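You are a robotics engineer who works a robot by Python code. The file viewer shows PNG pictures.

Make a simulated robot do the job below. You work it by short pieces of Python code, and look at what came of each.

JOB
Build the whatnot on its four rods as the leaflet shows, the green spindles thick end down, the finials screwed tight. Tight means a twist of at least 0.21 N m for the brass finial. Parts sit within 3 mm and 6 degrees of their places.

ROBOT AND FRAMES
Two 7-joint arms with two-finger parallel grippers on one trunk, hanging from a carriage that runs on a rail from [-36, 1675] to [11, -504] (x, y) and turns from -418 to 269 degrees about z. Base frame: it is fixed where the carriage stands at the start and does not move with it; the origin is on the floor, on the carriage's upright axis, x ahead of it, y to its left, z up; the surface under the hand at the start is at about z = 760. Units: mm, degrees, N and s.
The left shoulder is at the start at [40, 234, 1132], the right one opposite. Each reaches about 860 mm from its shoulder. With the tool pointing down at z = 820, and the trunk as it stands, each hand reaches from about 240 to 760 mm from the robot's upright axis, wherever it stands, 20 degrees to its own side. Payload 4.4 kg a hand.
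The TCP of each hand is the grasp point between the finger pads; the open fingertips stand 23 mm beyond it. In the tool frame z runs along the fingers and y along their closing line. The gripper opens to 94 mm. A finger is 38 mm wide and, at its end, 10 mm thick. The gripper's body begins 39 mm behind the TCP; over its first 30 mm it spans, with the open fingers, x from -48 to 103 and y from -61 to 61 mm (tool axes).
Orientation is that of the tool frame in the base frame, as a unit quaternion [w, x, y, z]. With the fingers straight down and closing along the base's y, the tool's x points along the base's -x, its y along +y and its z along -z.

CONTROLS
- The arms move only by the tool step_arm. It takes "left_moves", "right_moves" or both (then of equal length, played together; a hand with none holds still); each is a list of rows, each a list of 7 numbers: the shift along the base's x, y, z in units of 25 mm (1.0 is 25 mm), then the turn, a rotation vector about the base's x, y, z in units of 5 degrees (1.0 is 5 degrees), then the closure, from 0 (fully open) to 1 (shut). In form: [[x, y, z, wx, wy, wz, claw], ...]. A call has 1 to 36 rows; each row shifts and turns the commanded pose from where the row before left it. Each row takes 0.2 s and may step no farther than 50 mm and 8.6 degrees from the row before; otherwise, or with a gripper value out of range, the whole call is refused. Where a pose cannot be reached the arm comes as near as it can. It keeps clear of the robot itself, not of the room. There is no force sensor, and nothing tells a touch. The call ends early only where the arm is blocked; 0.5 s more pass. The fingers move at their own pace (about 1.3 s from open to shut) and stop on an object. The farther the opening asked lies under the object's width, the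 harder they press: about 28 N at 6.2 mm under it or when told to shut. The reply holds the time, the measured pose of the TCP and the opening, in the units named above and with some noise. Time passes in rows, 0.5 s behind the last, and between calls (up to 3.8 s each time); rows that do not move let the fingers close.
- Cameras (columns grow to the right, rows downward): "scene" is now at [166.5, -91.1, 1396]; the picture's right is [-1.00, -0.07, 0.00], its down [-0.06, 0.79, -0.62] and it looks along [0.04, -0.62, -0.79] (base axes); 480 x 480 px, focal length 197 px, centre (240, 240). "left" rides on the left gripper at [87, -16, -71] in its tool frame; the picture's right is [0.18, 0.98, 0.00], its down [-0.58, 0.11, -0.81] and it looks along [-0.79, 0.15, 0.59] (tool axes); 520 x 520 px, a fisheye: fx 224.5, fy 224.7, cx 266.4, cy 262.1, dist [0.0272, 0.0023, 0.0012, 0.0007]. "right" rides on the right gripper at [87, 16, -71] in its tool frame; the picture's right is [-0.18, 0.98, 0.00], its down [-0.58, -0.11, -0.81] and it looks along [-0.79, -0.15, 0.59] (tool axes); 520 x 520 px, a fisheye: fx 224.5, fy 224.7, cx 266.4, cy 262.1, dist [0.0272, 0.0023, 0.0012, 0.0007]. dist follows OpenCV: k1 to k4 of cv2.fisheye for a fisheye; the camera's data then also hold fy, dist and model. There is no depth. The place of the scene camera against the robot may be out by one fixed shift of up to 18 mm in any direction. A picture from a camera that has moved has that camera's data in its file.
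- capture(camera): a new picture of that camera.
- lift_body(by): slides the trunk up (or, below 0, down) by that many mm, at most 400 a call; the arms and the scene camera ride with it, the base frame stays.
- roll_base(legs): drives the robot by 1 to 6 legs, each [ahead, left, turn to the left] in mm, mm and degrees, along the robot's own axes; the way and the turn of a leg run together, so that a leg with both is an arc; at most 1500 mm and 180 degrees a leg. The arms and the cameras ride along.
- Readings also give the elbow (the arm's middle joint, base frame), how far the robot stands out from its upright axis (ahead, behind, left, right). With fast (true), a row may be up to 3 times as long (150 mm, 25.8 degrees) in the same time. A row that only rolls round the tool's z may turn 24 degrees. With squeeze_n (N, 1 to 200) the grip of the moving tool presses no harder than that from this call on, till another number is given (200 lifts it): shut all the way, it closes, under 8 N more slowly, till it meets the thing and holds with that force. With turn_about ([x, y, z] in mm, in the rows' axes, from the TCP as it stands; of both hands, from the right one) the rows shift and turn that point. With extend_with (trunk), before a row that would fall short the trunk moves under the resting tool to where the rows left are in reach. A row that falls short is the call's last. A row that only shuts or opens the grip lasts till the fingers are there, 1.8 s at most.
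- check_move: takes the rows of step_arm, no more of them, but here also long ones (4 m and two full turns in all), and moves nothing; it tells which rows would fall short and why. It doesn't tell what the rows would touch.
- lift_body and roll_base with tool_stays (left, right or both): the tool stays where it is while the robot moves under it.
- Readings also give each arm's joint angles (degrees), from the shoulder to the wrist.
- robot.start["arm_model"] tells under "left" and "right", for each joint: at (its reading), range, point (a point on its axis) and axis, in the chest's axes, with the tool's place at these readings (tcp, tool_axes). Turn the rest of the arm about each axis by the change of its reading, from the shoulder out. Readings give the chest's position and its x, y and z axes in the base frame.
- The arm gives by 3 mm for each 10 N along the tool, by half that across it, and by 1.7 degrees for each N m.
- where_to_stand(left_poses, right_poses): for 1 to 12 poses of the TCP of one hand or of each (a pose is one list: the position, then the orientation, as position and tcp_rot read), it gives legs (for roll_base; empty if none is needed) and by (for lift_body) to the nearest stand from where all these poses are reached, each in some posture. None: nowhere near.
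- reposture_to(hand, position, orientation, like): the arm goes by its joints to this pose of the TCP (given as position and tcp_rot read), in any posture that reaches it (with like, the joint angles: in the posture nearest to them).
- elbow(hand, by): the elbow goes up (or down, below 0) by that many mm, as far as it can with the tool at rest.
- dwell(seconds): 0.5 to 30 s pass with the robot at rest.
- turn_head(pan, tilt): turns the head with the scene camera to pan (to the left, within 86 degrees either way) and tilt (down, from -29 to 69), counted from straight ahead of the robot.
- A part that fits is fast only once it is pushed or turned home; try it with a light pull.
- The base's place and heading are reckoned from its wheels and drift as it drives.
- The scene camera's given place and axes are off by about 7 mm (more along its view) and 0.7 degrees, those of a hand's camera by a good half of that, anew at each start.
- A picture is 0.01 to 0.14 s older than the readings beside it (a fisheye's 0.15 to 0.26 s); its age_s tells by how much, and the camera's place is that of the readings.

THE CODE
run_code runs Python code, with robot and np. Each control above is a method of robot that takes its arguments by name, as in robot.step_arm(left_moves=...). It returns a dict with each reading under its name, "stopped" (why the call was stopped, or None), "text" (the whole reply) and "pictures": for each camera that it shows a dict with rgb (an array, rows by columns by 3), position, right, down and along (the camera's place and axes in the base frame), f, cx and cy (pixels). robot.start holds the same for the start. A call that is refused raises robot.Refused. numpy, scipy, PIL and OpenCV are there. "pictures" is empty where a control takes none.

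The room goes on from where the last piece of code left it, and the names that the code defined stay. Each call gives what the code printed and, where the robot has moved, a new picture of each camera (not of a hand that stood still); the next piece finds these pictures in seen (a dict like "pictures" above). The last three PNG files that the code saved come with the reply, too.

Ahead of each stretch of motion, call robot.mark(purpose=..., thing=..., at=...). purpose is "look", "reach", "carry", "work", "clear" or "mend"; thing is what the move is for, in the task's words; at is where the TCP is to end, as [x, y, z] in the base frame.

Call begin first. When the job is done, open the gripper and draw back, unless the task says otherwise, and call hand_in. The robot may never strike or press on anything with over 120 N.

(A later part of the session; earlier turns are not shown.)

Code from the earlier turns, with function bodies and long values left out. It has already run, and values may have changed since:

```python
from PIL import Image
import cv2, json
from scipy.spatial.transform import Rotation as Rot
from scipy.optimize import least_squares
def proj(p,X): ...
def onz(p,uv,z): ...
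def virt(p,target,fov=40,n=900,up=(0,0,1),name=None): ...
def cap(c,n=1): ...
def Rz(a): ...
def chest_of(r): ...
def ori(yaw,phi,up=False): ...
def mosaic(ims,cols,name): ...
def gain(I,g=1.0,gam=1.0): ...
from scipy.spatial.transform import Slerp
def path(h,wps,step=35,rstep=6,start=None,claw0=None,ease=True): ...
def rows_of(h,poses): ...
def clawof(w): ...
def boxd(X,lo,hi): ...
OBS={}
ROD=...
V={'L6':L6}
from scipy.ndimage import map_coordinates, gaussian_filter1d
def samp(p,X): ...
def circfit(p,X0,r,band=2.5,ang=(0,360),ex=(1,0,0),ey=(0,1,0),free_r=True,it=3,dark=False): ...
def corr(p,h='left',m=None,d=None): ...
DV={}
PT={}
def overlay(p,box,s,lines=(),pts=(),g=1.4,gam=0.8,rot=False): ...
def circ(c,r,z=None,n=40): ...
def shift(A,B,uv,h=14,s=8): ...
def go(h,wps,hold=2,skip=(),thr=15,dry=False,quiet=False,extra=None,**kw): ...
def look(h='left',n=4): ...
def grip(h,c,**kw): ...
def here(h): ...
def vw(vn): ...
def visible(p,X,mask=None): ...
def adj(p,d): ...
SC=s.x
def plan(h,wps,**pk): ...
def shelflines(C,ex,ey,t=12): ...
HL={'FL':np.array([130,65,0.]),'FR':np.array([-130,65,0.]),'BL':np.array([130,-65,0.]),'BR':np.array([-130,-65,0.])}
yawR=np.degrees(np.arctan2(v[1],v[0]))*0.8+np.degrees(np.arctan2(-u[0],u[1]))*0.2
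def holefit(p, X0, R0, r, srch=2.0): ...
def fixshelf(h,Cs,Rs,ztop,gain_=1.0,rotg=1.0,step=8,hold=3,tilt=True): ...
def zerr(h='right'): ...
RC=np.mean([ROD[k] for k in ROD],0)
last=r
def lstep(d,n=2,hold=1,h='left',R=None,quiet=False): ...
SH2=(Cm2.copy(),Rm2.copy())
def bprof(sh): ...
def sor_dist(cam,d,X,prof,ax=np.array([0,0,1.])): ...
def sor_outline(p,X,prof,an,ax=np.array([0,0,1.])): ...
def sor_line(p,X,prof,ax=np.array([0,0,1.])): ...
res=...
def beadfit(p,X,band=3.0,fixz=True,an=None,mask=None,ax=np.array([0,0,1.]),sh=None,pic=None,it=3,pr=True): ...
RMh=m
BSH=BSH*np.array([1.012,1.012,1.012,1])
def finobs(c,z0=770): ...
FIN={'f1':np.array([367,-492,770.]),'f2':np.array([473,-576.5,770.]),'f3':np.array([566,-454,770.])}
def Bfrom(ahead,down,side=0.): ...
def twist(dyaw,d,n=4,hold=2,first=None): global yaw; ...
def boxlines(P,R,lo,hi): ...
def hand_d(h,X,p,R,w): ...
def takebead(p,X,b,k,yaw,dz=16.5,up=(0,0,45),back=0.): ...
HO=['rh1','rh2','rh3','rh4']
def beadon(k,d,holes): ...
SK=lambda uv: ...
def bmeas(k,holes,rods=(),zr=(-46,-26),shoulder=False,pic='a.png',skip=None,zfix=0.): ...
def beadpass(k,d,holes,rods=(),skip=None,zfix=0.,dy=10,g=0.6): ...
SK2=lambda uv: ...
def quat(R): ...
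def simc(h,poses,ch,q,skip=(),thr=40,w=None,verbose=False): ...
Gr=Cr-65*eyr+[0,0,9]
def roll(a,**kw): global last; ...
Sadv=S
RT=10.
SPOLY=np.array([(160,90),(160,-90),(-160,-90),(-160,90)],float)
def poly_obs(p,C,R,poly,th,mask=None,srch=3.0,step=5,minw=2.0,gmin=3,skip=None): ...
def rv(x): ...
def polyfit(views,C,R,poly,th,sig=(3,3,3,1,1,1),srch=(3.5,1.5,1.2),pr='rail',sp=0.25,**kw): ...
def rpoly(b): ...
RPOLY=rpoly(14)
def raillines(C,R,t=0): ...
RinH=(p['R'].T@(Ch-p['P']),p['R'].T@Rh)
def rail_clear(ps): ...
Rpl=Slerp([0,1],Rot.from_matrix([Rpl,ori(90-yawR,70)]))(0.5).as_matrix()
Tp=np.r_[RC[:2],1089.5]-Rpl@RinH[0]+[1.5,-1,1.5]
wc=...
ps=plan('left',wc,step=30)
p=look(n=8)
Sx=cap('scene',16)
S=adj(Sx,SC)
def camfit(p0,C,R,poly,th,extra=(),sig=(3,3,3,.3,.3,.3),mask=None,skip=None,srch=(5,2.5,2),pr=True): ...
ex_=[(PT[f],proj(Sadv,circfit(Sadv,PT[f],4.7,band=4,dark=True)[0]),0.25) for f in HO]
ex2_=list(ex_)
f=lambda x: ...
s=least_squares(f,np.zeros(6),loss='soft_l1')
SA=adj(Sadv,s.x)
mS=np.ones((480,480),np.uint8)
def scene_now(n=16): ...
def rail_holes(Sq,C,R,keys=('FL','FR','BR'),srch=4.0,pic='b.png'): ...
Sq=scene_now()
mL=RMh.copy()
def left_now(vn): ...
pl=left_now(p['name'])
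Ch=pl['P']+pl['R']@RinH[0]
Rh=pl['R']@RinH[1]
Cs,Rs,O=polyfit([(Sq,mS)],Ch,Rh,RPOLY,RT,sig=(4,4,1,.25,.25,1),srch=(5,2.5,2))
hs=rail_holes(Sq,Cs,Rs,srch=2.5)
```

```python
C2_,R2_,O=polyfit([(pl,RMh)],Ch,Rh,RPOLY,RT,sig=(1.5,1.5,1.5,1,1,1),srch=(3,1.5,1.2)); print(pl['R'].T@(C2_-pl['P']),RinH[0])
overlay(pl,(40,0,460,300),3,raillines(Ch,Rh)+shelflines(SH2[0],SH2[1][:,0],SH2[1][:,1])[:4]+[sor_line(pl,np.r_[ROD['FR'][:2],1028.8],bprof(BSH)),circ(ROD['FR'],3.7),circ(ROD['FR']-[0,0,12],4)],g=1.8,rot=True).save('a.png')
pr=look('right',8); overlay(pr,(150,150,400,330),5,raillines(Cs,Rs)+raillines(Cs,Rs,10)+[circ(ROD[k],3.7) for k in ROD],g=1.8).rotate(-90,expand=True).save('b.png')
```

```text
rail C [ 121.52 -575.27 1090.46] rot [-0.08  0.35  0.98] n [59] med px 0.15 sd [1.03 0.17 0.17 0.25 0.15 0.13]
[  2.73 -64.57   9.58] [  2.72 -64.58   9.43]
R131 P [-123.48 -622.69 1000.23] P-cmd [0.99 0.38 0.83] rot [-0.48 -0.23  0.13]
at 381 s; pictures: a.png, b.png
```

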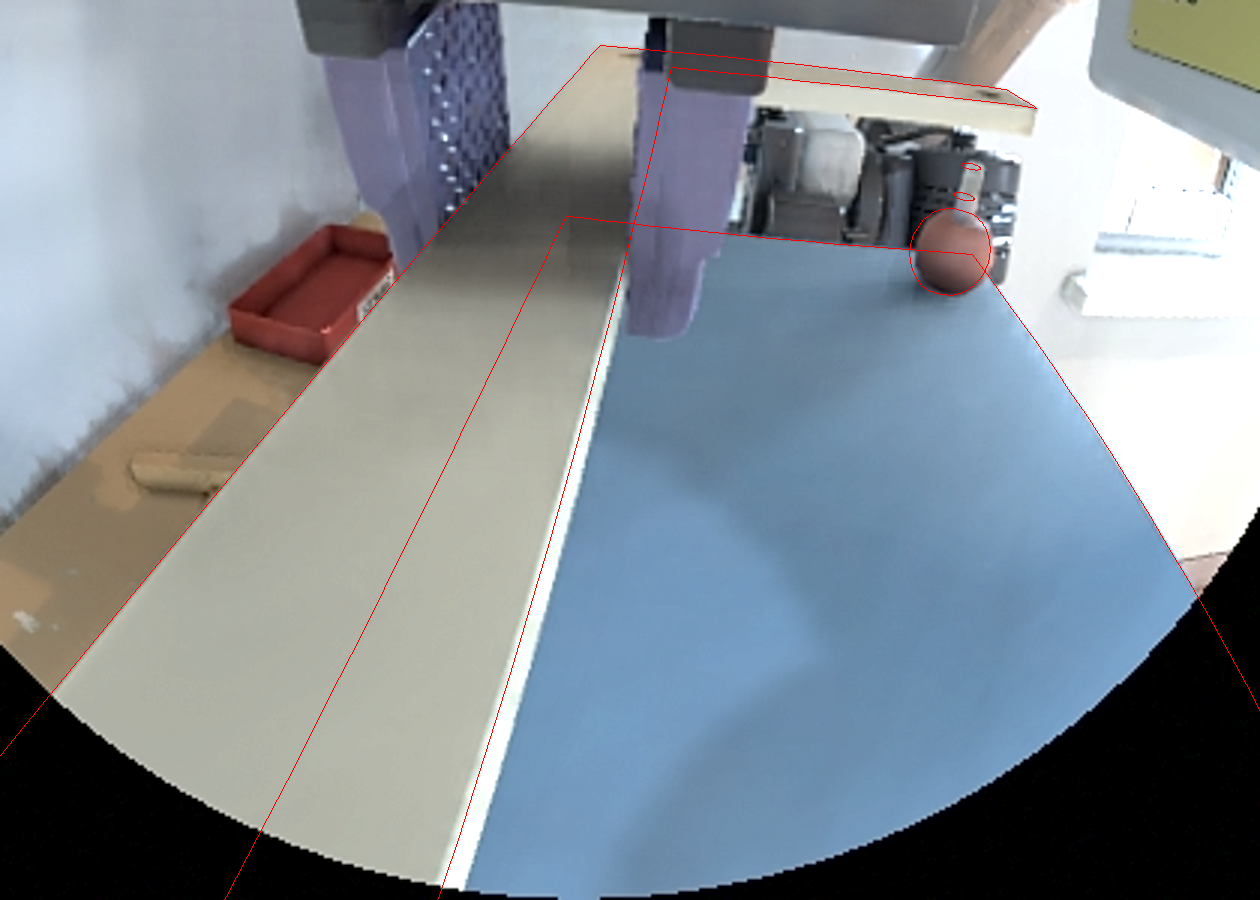

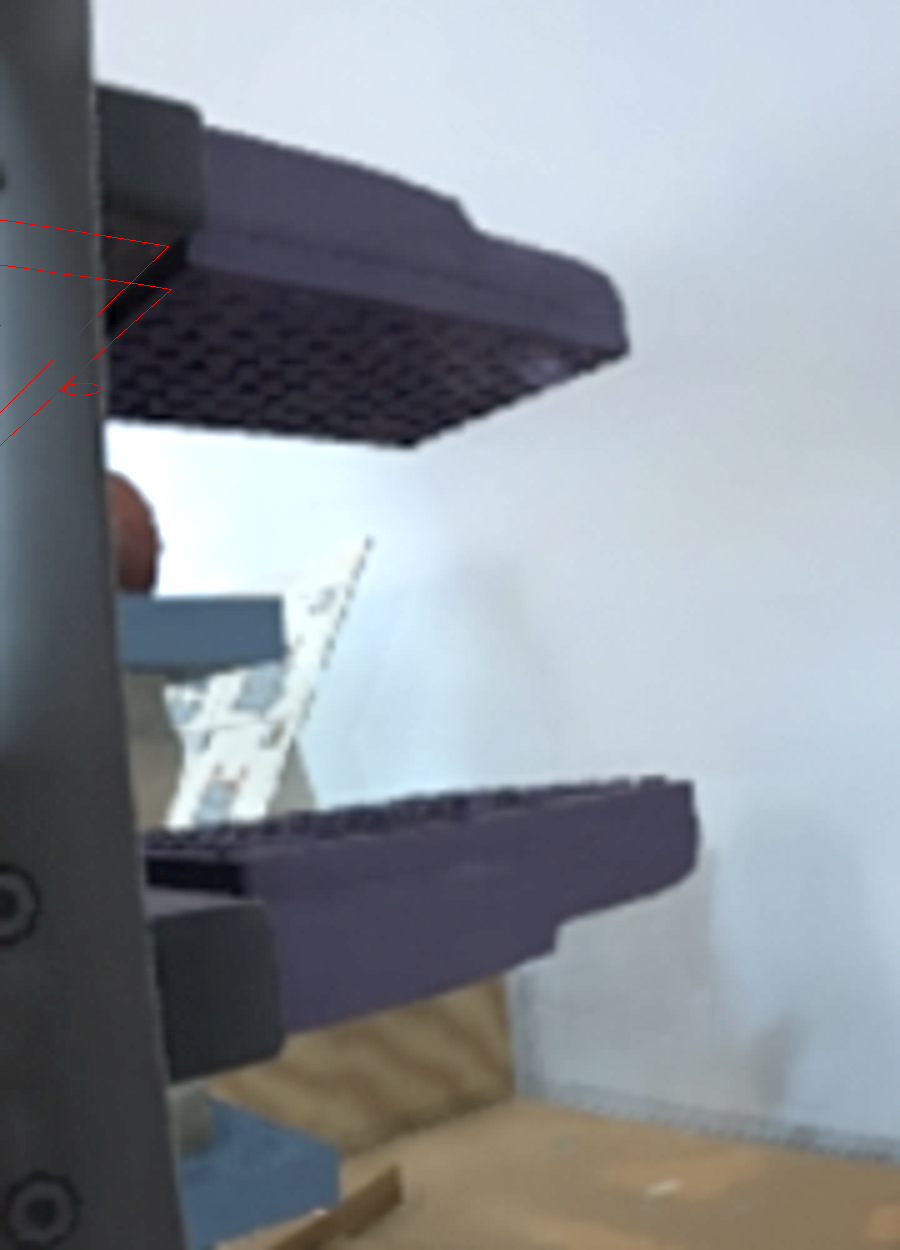

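```python
def rail_meas(C,R,holes=True,zs=1.0):
    Sq=scene_now()
    C,R,O=polyfit([(Sq,mS)],C,R,RPOLY,RT,sig=(4,4,zs,.2,.2,1),srch=(4,2.5,2),pr=None)
    print('rail by edges: off',C-RC,'rot',np.degrees(Rot.from_matrix(R).as_rotvec()),{k:(C+R@HL[k]-ROD[k])[:2].round(2).tolist() for k in HL})
    if holes:
        hs=rail_holes(Sq,C,R,srch=1.6); print('holes',{k:(hs[k]-ROD[k]).round(2).tolist() for k in hs})
    p=look(n=6); pl=left_now(p['name']); Ch=pl['P']+pl['R']@RinH[0]; Rh=pl['R']@RinH[1]; e=Ch+Rh@HL['FR']-ROD['FR']
    C2_,R2_,O=polyfit([(pl,RMh)],Ch,Rh,RPOLY,RT,sig=(1.5,1.5,1.5,1,1,1),srch=(3,1.5,1.2),pr=None)
    print('hand cam: FR across',round(e@[0.42,0.91,0],2),'scene:',round((C+R@HL['FR']-ROD['FR'])@[0.42,0.91,0],2),'z',round(Ch[2]-RC[2],2),'rot',np.degrees(Rot.from_matrix(Rh).as_rotvec()),'in-hand change',np.degrees(Rot.from_matrix(R2_@Rh.T).as_rotvec()),(C2_-Ch).round(2),'zerr',zerr('left'))
    return C,R,Sq,pl
Cs=np.array([RC[0]+2.65,RC[1]-2.75,1092.3])
Cg,Rg_=fixshelf('left',Cs,Rs,1079.8,tilt=False,step=8,hold=3)
Cs,Rs,Sq,pl=rail_meas(Cg,Rg_)
```

```text
left t 382.0 stop None pos [ 121.6 -636.1 1087.6] err [-1.9   2.03 -1.31] rot err [-0.2   0.43 -0.49] w 27.3 q [91.5, 49.5, -91.4, 141.0, 88.9, -68.6, 3.6] elb [504.6, -612.2, 1242.6]
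scene cam moved [-0.04  0.    1.13  0.   -0.   -0.  ] 4
rail by edges: off [-0.26  0.13 15.51] rot [-0.07  0.26  1.23] {'FL': [-0.43, -0.16], 'FR': [-0.08, 0.32], 'BL': [-0.22, 0.22], 'BR': [-0.3, 0.13]}
holes {'FL': [0.06, 0.15, 14.08], 'FR': [0.02, 0.42, 16.68], 'BR': [0.1, 0.44, 16.43]}
L132 P [ 120.01 -636.17 1086.84] P-cmd [-3.49  1.96 -2.07] rot [-0.16  0.53 -0.27]
L132 d [-0.02  0.18  0.47  0.09  0.01  0.01] n 20
hand cam: FR across 0.59 scene: 0.26 z 12.99 rot [-0.05  0.35  1.45] in-hand change [-0.2   0.09 -0.02] [ 0.08  0.05 -0.19] zerr -1.3116546428786933
at 382 s; pictures: scene, left, b.png
```

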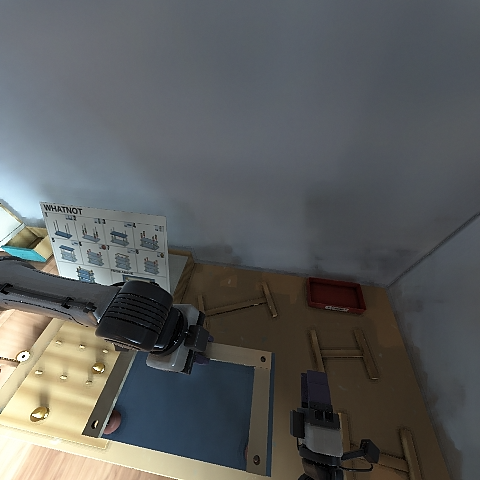

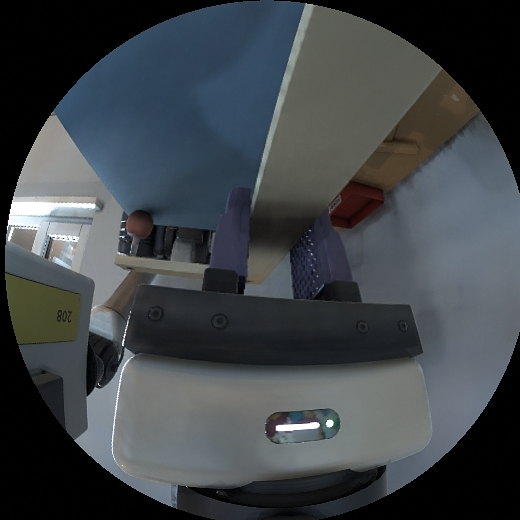

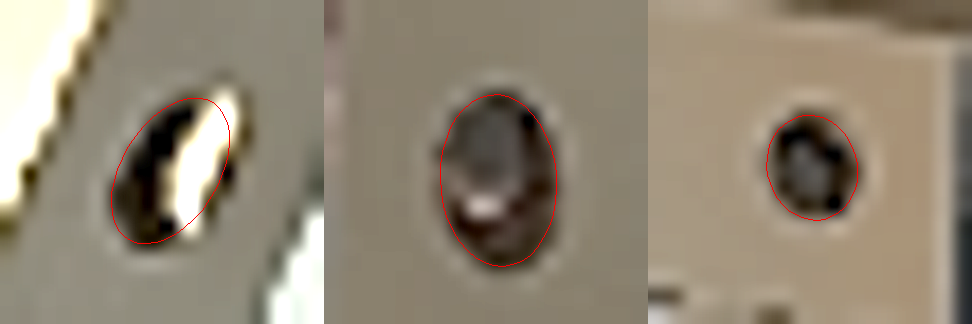

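```python
lstep([0,-0.3,-9],n=3,hold=2)
Cs,Rs,Sq,pl=rail_meas(Cs+[0,0,-9],Rs)
```

```text
left t 383.1 stop None pos [ 121.3 -637.8 1077.5] err [-2.2   0.63 -2.41] rot err [-0.2   0.43 -0.49] w 27.3 q [90.3, 49.5, -92.2, 141.0, 87.2, -68.1, 3.6] elb [503.6, -613.6, 1241.0]
scene cam moved [-0.04  0.01  1.11  0.   -0.   -0.  ] 5
rail by edges: off [-0.16  0.32  7.65] rot [-0.11  1.    1.17] {'FL': [-0.29, -0.09], 'FR': [0.09, 0.64], 'BL': [-0.2, 0.3], 'BR': [-0.24, 0.45]}
holes {'FL': [-0.19, 0.02, 4.49], 'FR': [0.01, -0.16, 10.47], 'BR': [0.36, 0.36, 10.28]}
L133 P [ 120.69 -636.44 1079.9 ] P-cmd [-2.82  1.99 -0.01] rot [-0.19  0.4  -0.29]
L133 d [-0.05 -0.42 -0.2   0.01  0.03 -0.  ] n 20
hand cam: FR across 0.17 scene: 0.62 z 5.26 rot [-0.14  0.24  1.41] in-hand change [-0.09  0.06 -0.01] [ 0.07  0.01 -0.11] zerr -2.4116546428786023
at 383 s; pictures: scene, left, b.png
```

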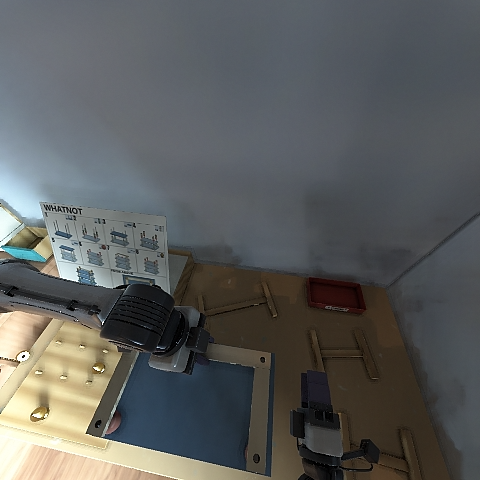

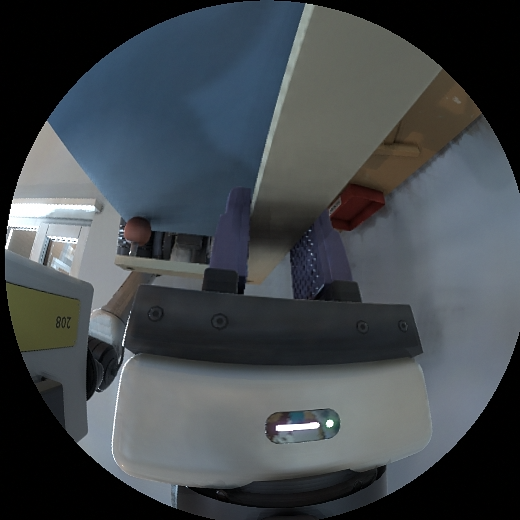

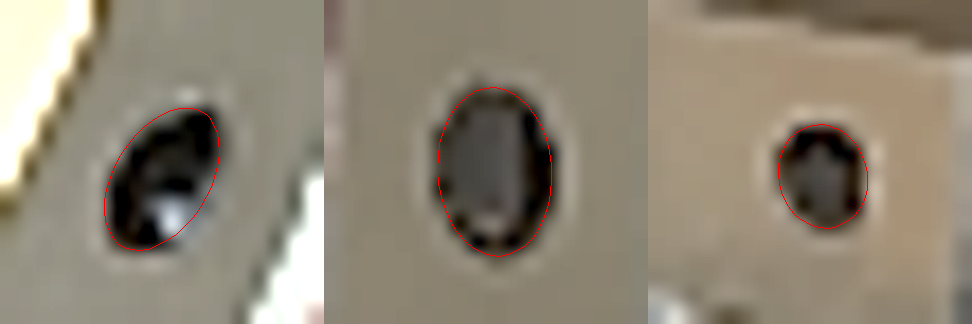

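```python
Rs=Rz(1.2)@rv([-0.1,0.25,0])
lstep([0.1,-0.2,-5.5],n=2,hold=2)
Cs,Rs,Sq,pl=rail_meas(np.r_[Cs[:2],RC[2]+1.0],Rs,holes=False)
e=Cs-RC
lstep([-0.6*e[0],-0.6*e[1],-6.0],n=2,hold=2)
Cs,Rs,Sq,pl=rail_meas(np.r_[Cs[:2],Cs[2]-6],Rz(1.2)@rv([-0.1,0.25,0]),holes=False)
overlay(pl,(100,190,260,290),7,[],g=1.6,rot=True).save('a.png')
mosaic([overlay(Sq,(u-9,v-9,u+9,v+9),18,[],g=1.6) for k in ('FL','FR','BR') for u,v in [np.round(proj(Sq,Cs+Rs@HL[k])).astype(int)]],3,'b.png')
```

```text
left t 384.0 stop None pos [ 120.  -636.8 1071.3] err [-3.6   1.83 -3.11] rot err [-0.18  0.43 -0.38] w 27.3 q [89.5, 49.4, -92.6, 140.8, 86.1, -67.8, 3.6] elb [501.9, -614.7, 1235.9]
scene cam moved [-0.04  0.01  1.11  0.   -0.   -0.  ] 5
rail by edges: off [0.29 0.4  4.12] rot [-0.13  2.08  1.2 ] {'FL': [0.06, 0.03], 'FR': [0.58, 0.66], 'BL': [0.21, 0.42], 'BR': [0.3, 0.47]}
L134 P [ 121.31 -638.12 1072.31] P-cmd [-2.29  0.52 -2.1 ] rot [-0.14  0.41 -0.18]
L134 d [-0.13  0.24  1.12  0.13 -0.01  0.04] n 22
hand cam: FR across -0.94 scene: 0.85 z -0.83 rot [0.02 0.22 1.56] in-hand change [-0.17  0.1  -0.02] [-0.04  0.04 -0.15] zerr -3.111654642878648
left t 384.9 stop None pos [ 120.8 -636.9 1067.4] err [-2.63  1.97 -1.01] rot err [-0.2   0.43 -0.49] w 27.3 q [88.8, 49.4, -93.1, 140.7, 85.0, -67.5, 3.5] elb [505.9, -612.2, 1231.2]
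scene cam moved [-0.01  0.01  1.21  0.   -0.01  0.  ] 5
rail by edges: off [0.55 1.12 0.24] rot [-0.09  2.89  1.36] {'FL': [0.06, 1.12], 'FR': [0.75, 1.03], 'BL': [0.57, 1.51], 'BR': [0.83, 0.84]}
L135 P [ 121.36 -637.53 1066.67] P-cmd [-2.07  1.34 -1.74] rot [-0.23  0.43 -0.31]
L135 d [-0.29 -0.14  1.05  0.1   0.12 -0.01] n 22
hand cam: FR across -0.32 scene: 1.25 z -6.66 rot [-0.1   0.36  1.39] in-hand change [-0.18  0.12  0.02] [-0.09 -0.01 -0.16] zerr -1.0116546428785114
at 385 s; pictures: scene, left, a.png, b.png
```

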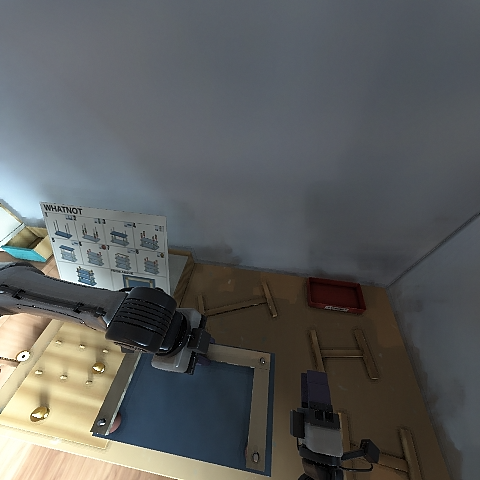

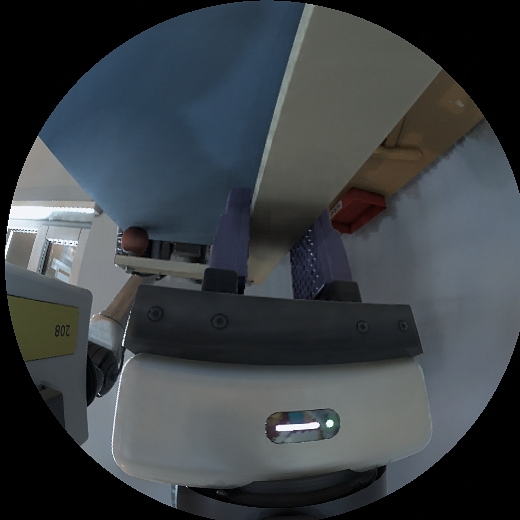

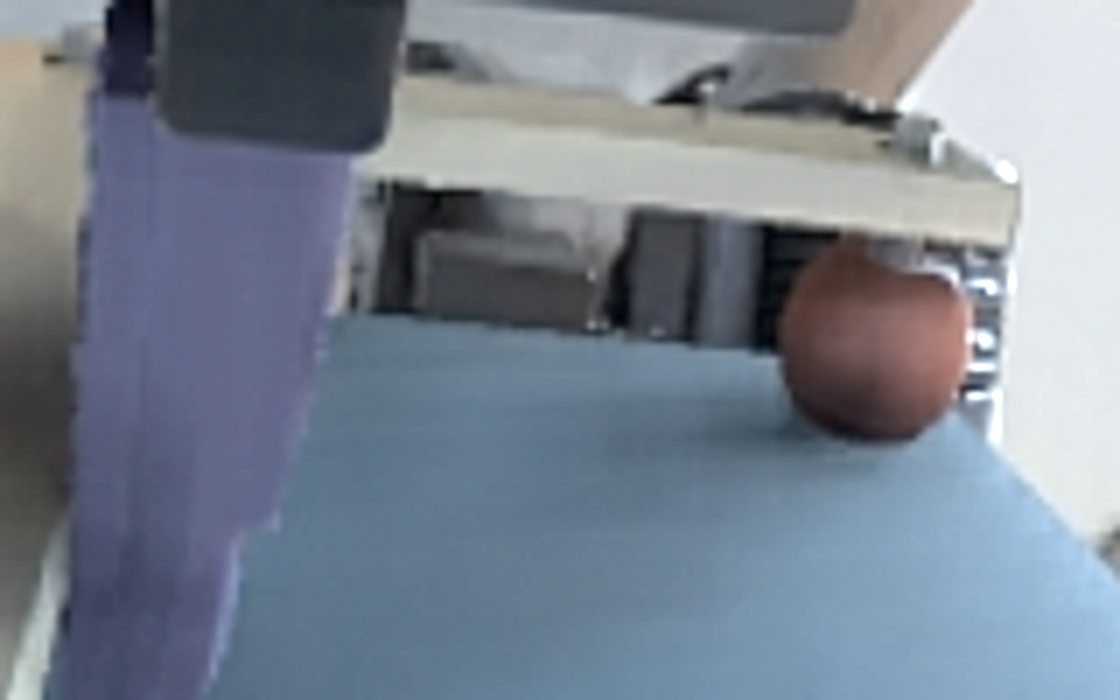

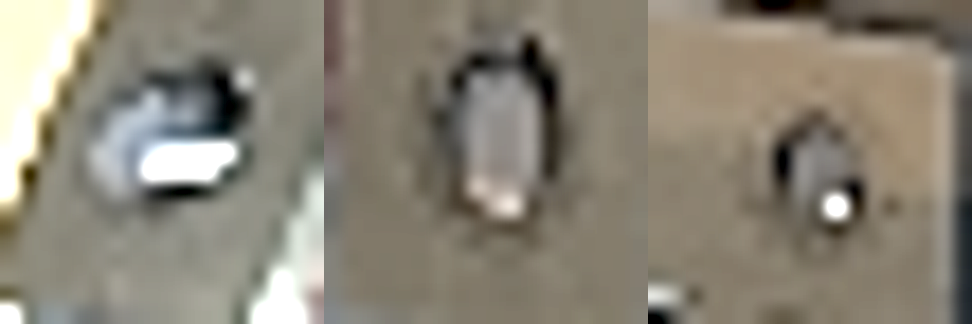

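```python
lstep([0,0,-5.8],n=2,hold=2)
p=look(n=6); pl=left_now(p['name']); Ch=pl['P']+pl['R']@RinH[0]; Rh=pl['R']@RinH[1]
C2_,R2_,O=polyfit([(pl,RMh)],Ch,Rh,RPOLY,RT,sig=(1.5,1.5,1.5,1,1,1),srch=(3,1.5,1.2)); print(Ch,zerr('left'),np.degrees(Rot.from_matrix(R2_@Rh.T).as_rotvec()))
overlay(pl,(100,190,260,290),7,[],g=1.6,rot=True).save('a.png')
```

```text
left t 385.9 stop None pos [ 119.6 -638.2 1060.8] err [-3.83  0.67 -1.81] rot err [-0.09  0.43 -0.51] w 27.3 q [88.2, 49.3, -93.5, 140.6, 84.1, -67.4, 3.5] elb [501.7, -614.7, 1226.6]
L136 P [ 122.26 -637.88 1062.15] P-cmd [-1.17  0.98 -0.46] rot [-0.05  0.45 -0.28]
L136 d [-0.25 -0.41  0.3   0.05  0.    0.06] n 23
rail C [ 119.54 -573.72 1052.61] rot [0.04 0.28 1.44] n [59] med px 0.11 sd [1.   0.16 0.16 0.23 0.14 0.12]
[ 119.31 -573.77 1052.66] -1.8116546428786933 [ 0.01  0.02 -0.05]
at 386 s; pictures: scene, left, a.png
```

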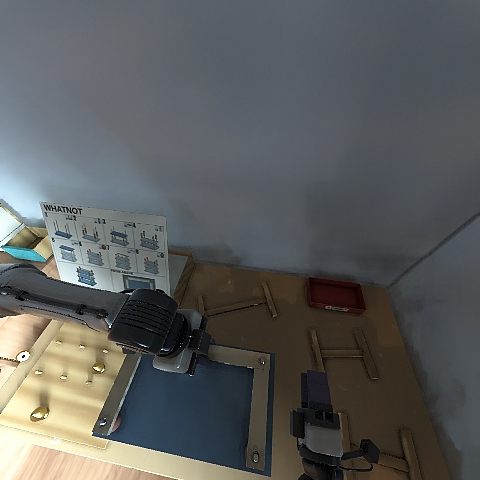

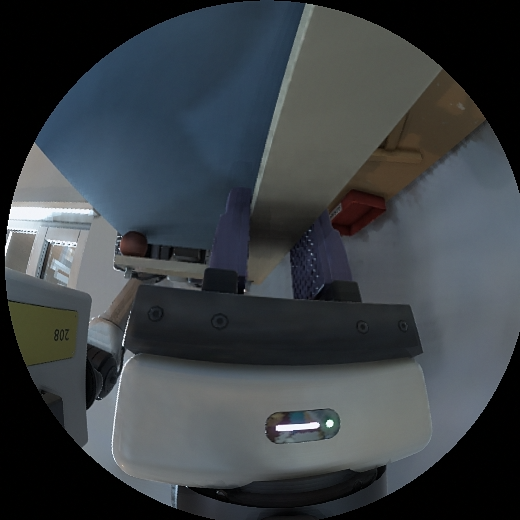

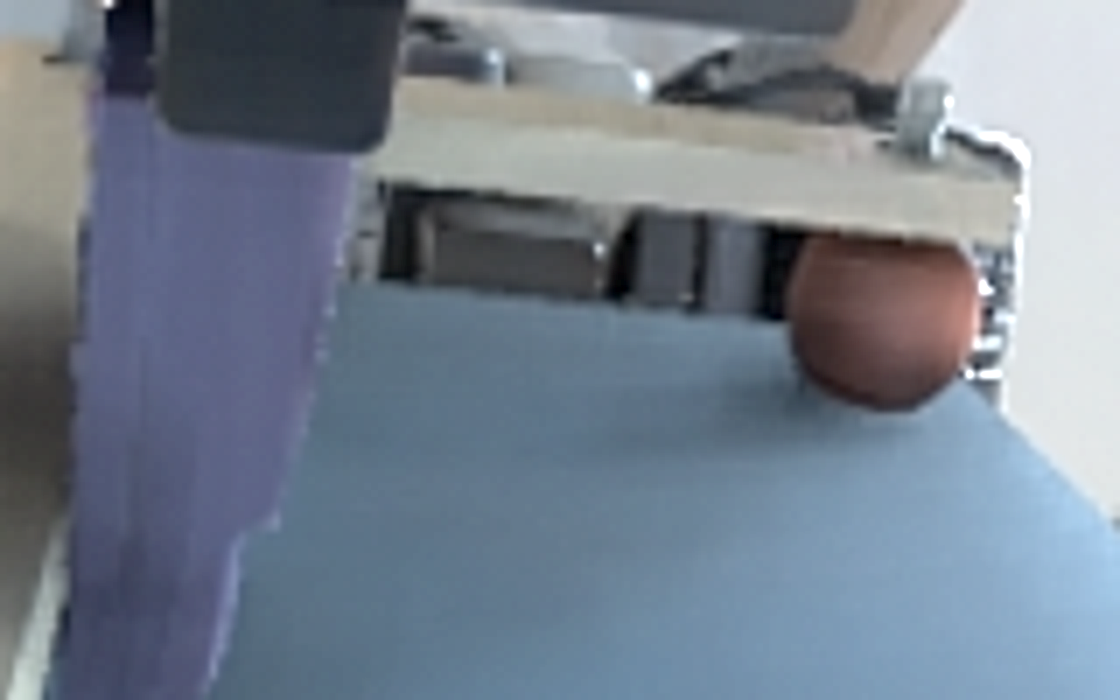

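```python
ims=[]
for vn,X in (('L121',FIN['f3']),('L122',FIN['f3']),('L90',FIN['f1']),('L102',FIN['f2'])):
    p_=vw(vn); q=virt(p_,X+[0,0,22],fov=2*np.degrees(np.arctan(32/np.linalg.norm(X+[0,0,22]-p_['position']))),n=400); ims.append(gain(Image.fromarray(q['rgb']),1.3,.8))
X4=np.array([735,-567,778.])
for vn in ('L75','L121','L122','L90'):
    p_=vw(vn); q=virt(p_,X4,fov=2*np.degrees(np.arctan(45/np.linalg.norm(X4-p_['position']))),n=400); ims.append(gain(Image.fromarray(q['rgb']),1.3,.8))
for p_ in (SA,vw('L83'),vw('L88'),vw('L76')):
    q=virt(p_,X4,fov=2*np.degrees(np.arctan(45/np.linalg.norm(X4-p_['position']))),n=400); ims.append(gain(Image.fromarray(q['rgb']),1.1,.8))
mosaic(ims,4,'a.png')
```

```text
at 386 s; pictures: a.png
```

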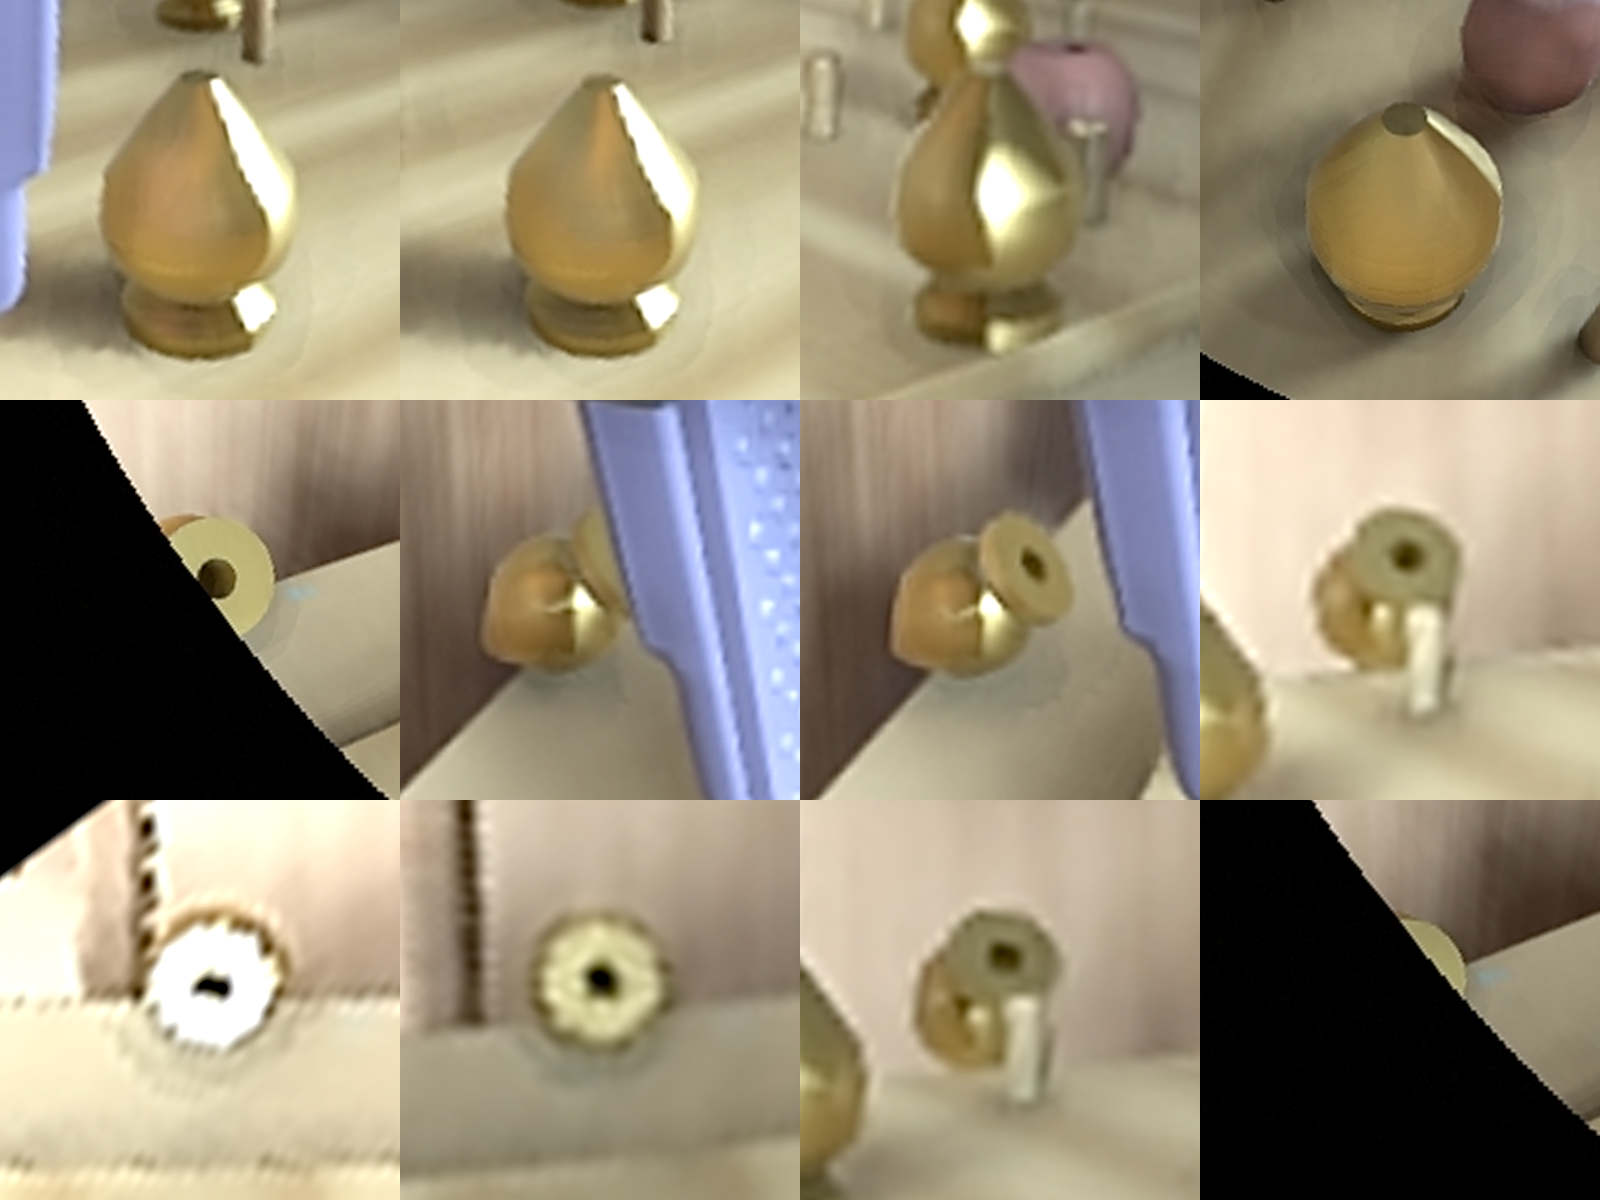

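```python
ZK=np.array([11,14,17,20,23,26,30,36.])
def fprof(sh):
    # sh: radii at ZK, tip radius, height ; belly and cone only (convex part above the neck)
    from scipy.interpolate import PchipInterpolator as PI
    z=np.linspace(ZK[0],sh[-1],36); return z-20, PI(np.r_[ZK,sh[-1]],np.r_[sh[:8],sh[8]])(z)
def gold_edges(p,X,prof,an,band=2.5,ax=np.array([0,0,1.]),mask=None):
    an=np.radians(an); rho,U=sor_outline(p,X,prof,an,ax); t=np.arange(-band,band+.01,0.1)
    I=samp(p,X+(rho[:,None]+t)[:,:,None]*U[:,None,:]).astype(float); s=I.sum(-1)+30
    f=np.stack([(I[...,0]-I[...,2])/s*6,np.log(s)*0.7],-1)
    g=np.linalg.norm(gaussian_filter1d(f,3,axis=1,order=1,mode='nearest'),axis=-1); j=g.argmax(1); ok=(j>0)&(j<len(t)-1)
    Y=X+(rho+t[j])[:,None]*U
    if mask is not None: ok&=np.array([visible(p,y,mask) for y in Y])
    d=Y-p['position']; d/=np.linalg.norm(d,axis=1)[:,None]; return d[ok],np.degrees(an[ok]),Y[ok]
sh=np.array([11.5,14,15.3,15.6,15,13.8,11.5,8,2.8,44.]); vs=[('L121','f3'),('L122','f3'),('L102','f2'),('L90','f1'),('L88','f1')]
XS=[FIN[f]+[0,0,20] for v,f in vs]; ANF=np.arange(-38,219,4.)
for it in range(4):
    E_=[(vw(v),)+gold_edges(vw(v),X,fprof(sh),ANF,band=[3.5,2.5,1.5,1.5][it]) for (v,f),X in zip(vs,XS)]
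    def res(x):
        pr_=fprof(x[:10]); o=[sor_dist(p['position'],d,x[10+3*i:13+3*i],pr_) for i,(p,d,a,Y) in enumerate(E_)]
        return np.concatenate(o+[(x[10+3*i:13+3*i]-FIN[f]-[0,0,20])*np.array([.25,.25,.8]) for i,(v,f) in enumerate(vs)]+[np.diff(x[:6],3)*0.7,(x[:10]-np.array([11.5,14,15.3,15.6,15,13.8,11.5,8,2.8,44.]))*0.1])
    s=least_squares(res,np.r_[sh,np.concatenate(XS)],loss='cauchy',f_scale=0.3); sh=s.x[:10]; XS=[s.x[10+3*i:13+3*i] for i in range(5)]
print(sh,XS,np.median(np.abs(s.fun)))
ims=[]
for (v,f),X in zip(vs,XS):
    p_=vw(v); q=virt(p_,X+[0,0,2],fov=2*np.degrees(np.arctan(32/np.linalg.norm(X-p_['position']))),n=440)
    ims.append(overlay(q,(0,0,440,440),1,[sor_line(q,X,fprof(sh)),circ(X+[0,0,sh[-1]-20],sh[8]),circ(X-[0,0,20],12.2),circ(X-[0,0,17],12.2)],g=1.3))
mosaic(ims,3,'a.png'); FSH=sh.copy()
```

```text
Traceback (most recent call last):
  File "code208", line 21, in <module>
    s=least_squares(res,np.r_[sh,np.concatenate(XS)],loss='cauchy',f_scale=0.3); sh=s.x[:10]; XS=[s.x[10+3*i:13+3*i] for i in range(5)]
  File "code208", line 19, in res
    pr_=fprof(x[:10]); o=[sor_dist(p['position'],d,x[10+3*i:13+3*i],pr_) for i,(p,d,a,Y) in enumerate(E_)]
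  File "code208", line 5, in fprof
    z=np.linspace(ZK[0],sh[-1],36); return z-20, PI(np.r_[ZK,sh[-1]],np.r_[sh[:8],sh[8]])(z)
                                                 ~~^^^^^^^^^^^^^^^^^^^^^^^^^^^^^^^^^^^^^^
ValueError: `x` must be strictly increasing sequence.
at 386 s; pictures: none, as the robot has not moved
```

```python
sh0=np.array([11.5,14,15.3,15.6,15,13.8,11.5,8,2.8,44.]); sh=sh0.copy()
XS=[FIN[f]+[0,0,20] for v,f in vs]
ims=[]
for (v,f),X in zip(vs,XS):
    p_=vw(v); q=virt(p_,X+[0,0,2],fov=2*np.degrees(np.arctan(32/np.linalg.norm(X-p_['position']))),n=440)
    ims.append(overlay(q,(0,0,440,440),1,[sor_line(q,X,fprof(sh)),circ(X+[0,0,sh[-1]-20],sh[8]),circ(X-[0,0,20],12.2),circ(X-[0,0,17],12.2)],g=1.3))
mosaic(ims,3,'b.png')
lo=np.r_[sh0-[3,2,2,2,2,2,2,2,1,4],np.concatenate(XS)-5]; hi=np.r_[sh0+[3,2,2,2,2,2,2,2,1,4],np.concatenate(XS)+5]
for it in range(4):
    E_=[(vw(v),)+gold_edges(vw(v),X,fprof(sh),ANF,band=[3.5,2.5,1.5,1.5][it]) for (v,f),X in zip(vs,XS)]
    s=least_squares(res,np.r_[sh,np.concatenate(XS)],loss='soft_l1',f_scale=0.3,bounds=(lo,hi)); sh=s.x[:10]; XS=[s.x[10+3*i:13+3*i] for i in range(5)]
print(sh,XS,np.median(np.abs(s.fun)))
ims=[]
for (v,f),X in zip(vs,XS):
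    p_=vw(v); q=virt(p_,X+[0,0,2],fov=2*np.degrees(np.arctan(32/np.linalg.norm(X-p_['position']))),n=440)
    ims.append(overlay(q,(0,0,440,440),1,[sor_line(q,X,fprof(sh)),circ(X+[0,0,sh[-1]-20],sh[8]),circ(X-[0,0,20],12.2),circ(X-[0,0,17],12.2)],g=1.3))
mosaic(ims,3,'a.png'); FSH=sh.copy()
```

```text
[ 9.14 12.13 13.84 14.55 14.57 13.81 11.78  8.27  3.8  42.61] [array([ 567.39, -453.88,  790.05]), array([ 566.36, -454.43,  789.07]), array([ 476.11, -575.66,  791.09]), array([ 367.56, -489.71,  789.71]), array([ 365.76, -488.3 ,  790.34])] 0.27519505668081123
at 386 s; pictures: b.png, a.png
```

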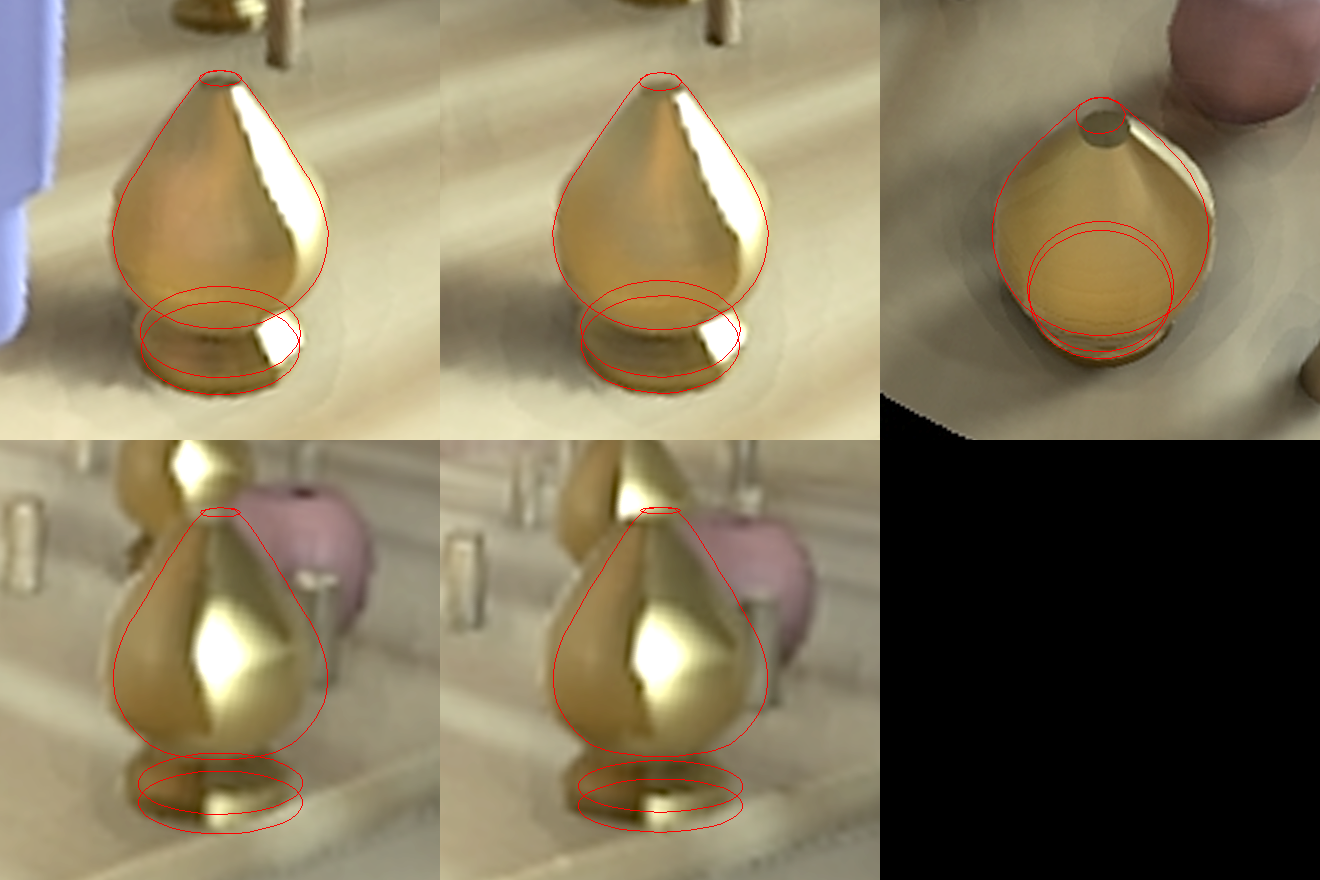

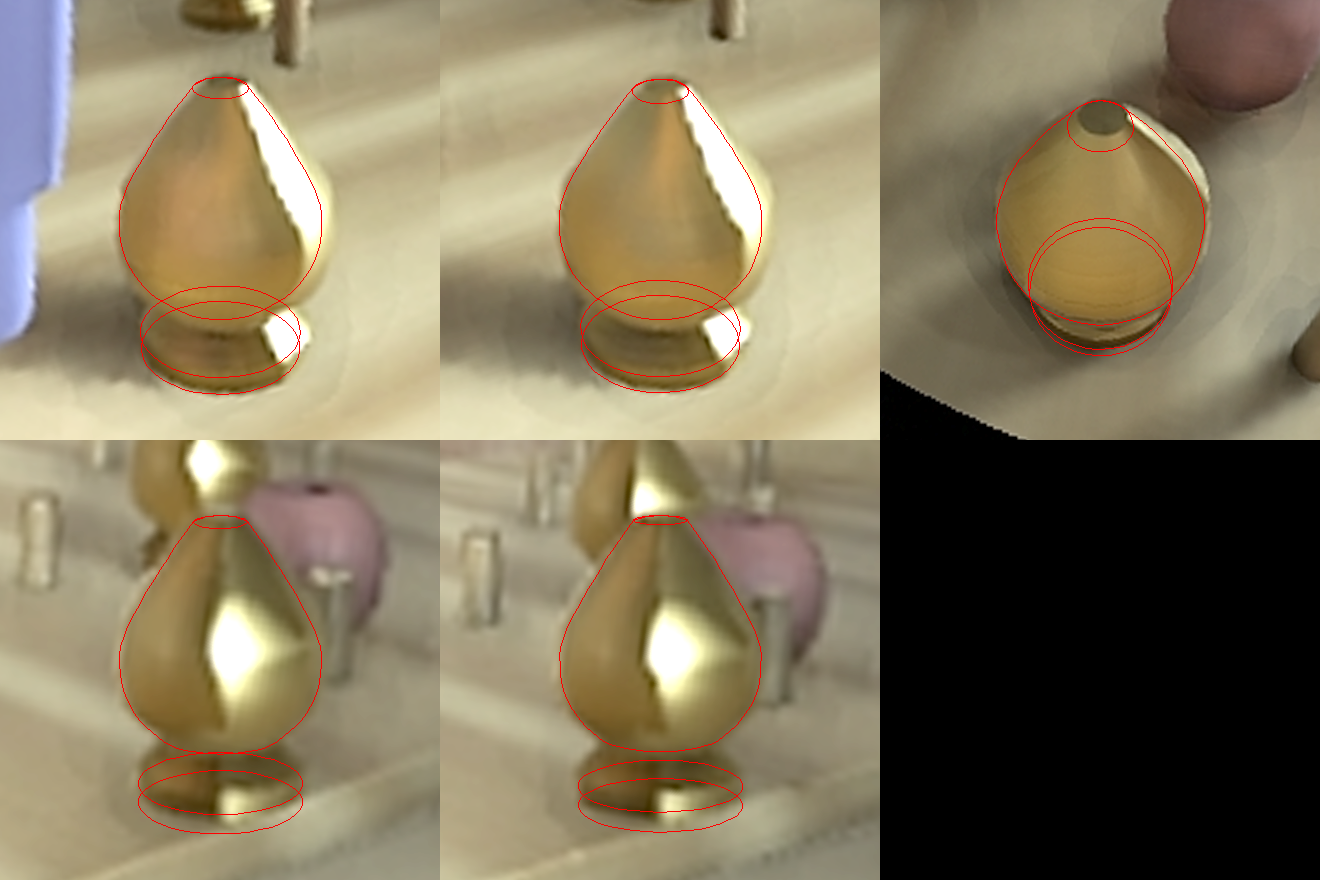

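```python
FSH=np.array([10.5,13.4,15,15.6,15.5,14.6,12,8,2.8,43.5])
FIN['f1']=np.array([367.,-490.5,770]); FIN['f2']=np.array([473.5,-576.3,770]); FIN['f3']=np.array([566.,-454.3,770])
OBS['railT']=np.array([np.r_[RC[:2],1053]+Rz(yawR)@np.r_[a+(c-a)*t,z] for a,c in zip(RPOLY,np.roll(RPOLY,1,0)) for t in np.linspace(0,1,40) for z in(0,-10)])
h0=here('left'); c50=clawof(50); ya=-8; Ra=ori(ya,90); G=FIN['f2']+[0,0,28]
w1=[(h0+[0,0,55],None,c50,20),(np.array([260,-672,1135.]),ori(65,78)),(np.array([420,-640,1110.]),ori(35,85)),(np.array([470,-590,960.]),ori(5,90)),(G+[0,0,65],Ra),(G+[0,0,42],Ra,None,16)]
ch=chest_of(last); q=simc('left',plan('left',w1+[(G,Ra)]),ch,np.array(last['left_joint angles']),w=50,skip=['f2','tray','table'])
hv=ROD['BR']+[0,0,20+28]
for ys in (-80,-95):
    w2=[(G+[0,0,45],Ra),(np.array([455,-620,1030.]),ori(-25,90)),(np.array([370,-680,1135.]),ori(-45,90)),(np.array([200,-690,1140.]),ori(-65,90)),(hv+[25,-10,12],ori(ys,90)),(hv,None),(hv-[0,0,30],None)]
    q2=simc('left',path('left',w2,start=(G,Ra),rstep=7.5),ch,q,w=31,skip=['f2','tray','table','rodBR'])
print(robot.check_move(left_moves=[[0,0,0,0,0,-4.6,1.0]])['text'])
```

```text
rows 24 ik err 0.0 q end [  73.   84. -125.  115.   59.  -45.   53.] min [  73.   50. -125.  115.   59.  -90.    3.] max [100.  99. -89. 141.  99. -45.  53.] elbow [ 610. -403. 1201.] close: [((9.7, 0), ('finger', 'railT')), ((14.0, 22), ('finger', 'pegs')), ((30.0, 0), ('finger', 'shelfB')), ((35.8, 0), ('cam', 'rodBL'))]
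rows 24 ik err 0.0 q end [ 136.   -1. -131.  124.  123.  -38.  171.] min [  74.   -1. -131.  117.   60.  -95.   49.] max [137.  97. -93. 131. 125. -38. 171.] elbow [ 207. -621. 1491.] close: [((6.2, 23), ('finger', 'railT')), ((10.4, 0), ('finger', 'pegs')), ((16.2, 23), ('finger', 'bBR'))]
rows 24 ik err 0.0 q end [ 143.   -9. -138.  124.  139.  -29.  172.] min [  74.   -9. -138.  117.   60.  -95.   49.] max [145.  97. -93. 131. 140. -29. 172.] elbow [ 162. -583. 1518.] close: [((6.2, 23), ('finger', 'railT')), ((10.4, 0), ('finger', 'pegs')), ((16.2, 23), ('finger', 'bBR'))]
every row is in reach
at 386 s; pictures: scene
```

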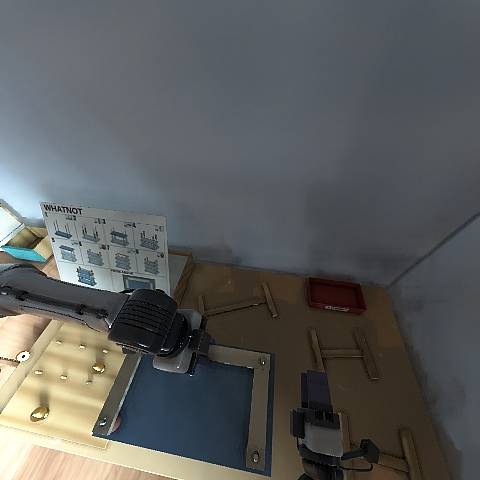

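```python
for ys in (-8,-25,-40):
    w2=[(G+[0,0,45],Ra),(np.array([455,-620,1030.]),ori(ya+(ys-ya)*.2,90)),(np.array([370,-680,1135.]),ori(ya+(ys-ya)*.4,90)),(np.array([200,-690,1140.]),ori(ya+(ys-ya)*.7,90)),(hv+[25,-10,12],ori(ys,90)),(hv,None),(hv-[0,0,30],None)]
    q2=simc('left',path('left',w2,start=(G,Ra),rstep=7.5),ch,q,w=31,skip=['f2','tray','table','rodBR'])
print(robot.check_move(left_moves=rows_of('left',plan('left',w1)))['text'])
```

```text
rows 24 ik err 0.0 q end [ 98.  16. -96. 124.  94. -82. 116.] min [  74.   16. -124.  117.   60.  -95.   43.] max [103.  97. -92. 131. 101. -48. 116.] elbow [ 311. -711. 1285.] close: [((6.2, 23), ('finger', 'railT')), ((10.4, 0), ('finger', 'pegs')), ((16.2, 23), ('finger', 'bBR'))]
rows 24 ik err 0.0 q end [ 98.  16. -97. 124.  94. -82. 133.] min [  74.   16. -124.  117.   60.  -95.   46.] max [103.  97. -93. 131. 101. -48. 133.] elbow [ 311. -711. 1287.] close: [((6.2, 23), ('finger', 'railT')), ((10.4, 0), ('finger', 'pegs')), ((16.2, 23), ('finger', 'bBR'))]
rows 24 ik err 0.0 q end [ 99.  16. -97. 124.  94. -82. 148.] min [  74.   16. -124.  117.   60.  -95.   47.] max [103.  97. -93. 131. 101. -48. 148.] elbow [ 311. -711. 1289.] close: [((6.2, 23), ('finger', 'railT')), ((10.4, 0), ('finger', 'pegs')), ((16.2, 23), ('finger', 'bBR'))]
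every row is in reach
at 386 s; pictures: scene
```

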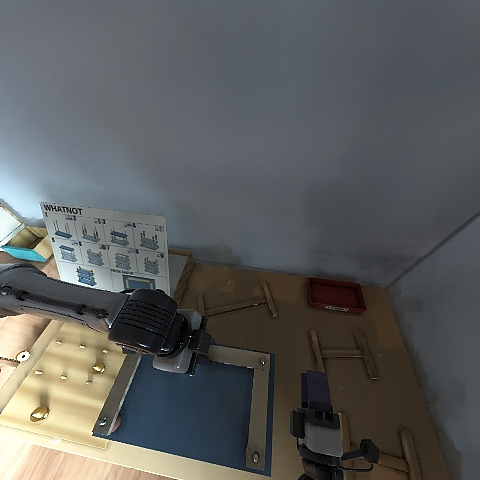

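```python
robot.mark(purpose='clear',thing='rail',at=[float(x) for x in w1[0][0]])
grip('left',c50); go('left',w1[:1],hold=0,ease=False)
robot.mark(purpose='reach',thing='brass finial',at=[float(x) for x in G])
go('left',w1[1:],step=38)
p=look(n=8)
def finpic(p,Xb,name='a.png',ax=np.array([0,0,1.]),extra=(),half=34,n=760,g=1.4,dz=20):
    X=Xb+20*ax; T=Xb+dz*ax; q=virt(p,T,fov=2*np.degrees(np.arctan(half/np.linalg.norm(T-p['position']))),n=n)
    e1=np.cross(ax,[0.3,1,0.01]); e1/=np.linalg.norm(e1); e2=np.cross(ax,e1); an=np.linspace(0,2*np.pi,60)
    cc=lambda z,r:Xb+z*ax+r*(np.cos(an)[:,None]*e1+np.sin(an)[:,None]*e2)
    I=overlay(q,(0,0,n,n),1,[sor_line(q,X,fprof(FSH),ax),cc(FSH[-1],FSH[8]),cc(0,RF)]+list(extra),g=g)
    if name: I.save(name)
    return I
RF=12.3
finpic(p,FIN['f2'])
```

```text
left t 386.9 stop None pos [ 119.6 -638.2 1060.7] err [-3.83  0.67 -1.91] rot err [-0.09  0.43 -0.51] w 50.4 q [88.2, 49.3, -93.5, 140.6, 84.1, -67.4, 3.5] elb [501.7, -614.7, 1226.6]
left t 388.0 stop None pos [ 119.4 -637.5 1113.3] err [-4.03  1.37 -4.31] rot err [-0.2   0.43 -0.49] w 50.4 q [93.9, 49.3, -88.1, 140.6, 93.9, -70.7, 3.5] elb [503.9, -612.5, 1256.4]
left t 392.6 stop None pos [ 468.9 -574.   838.5] err [-3.5  2.6 -2.1] rot err [-0.32 -0.02 -0.46] w 50.4 q [72.1, 89.5, -118.4, 121.2, 61.0, -51.6, 49.9] elb [613.9, -370.5, 1212.8]
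L137 P [ 470.15 -575.65  838.06] P-cmd [-2.25  0.95 -2.54] rot [-0.44 -0.05 -0.38]
at 393 s; pictures: scene, left, a.png
```

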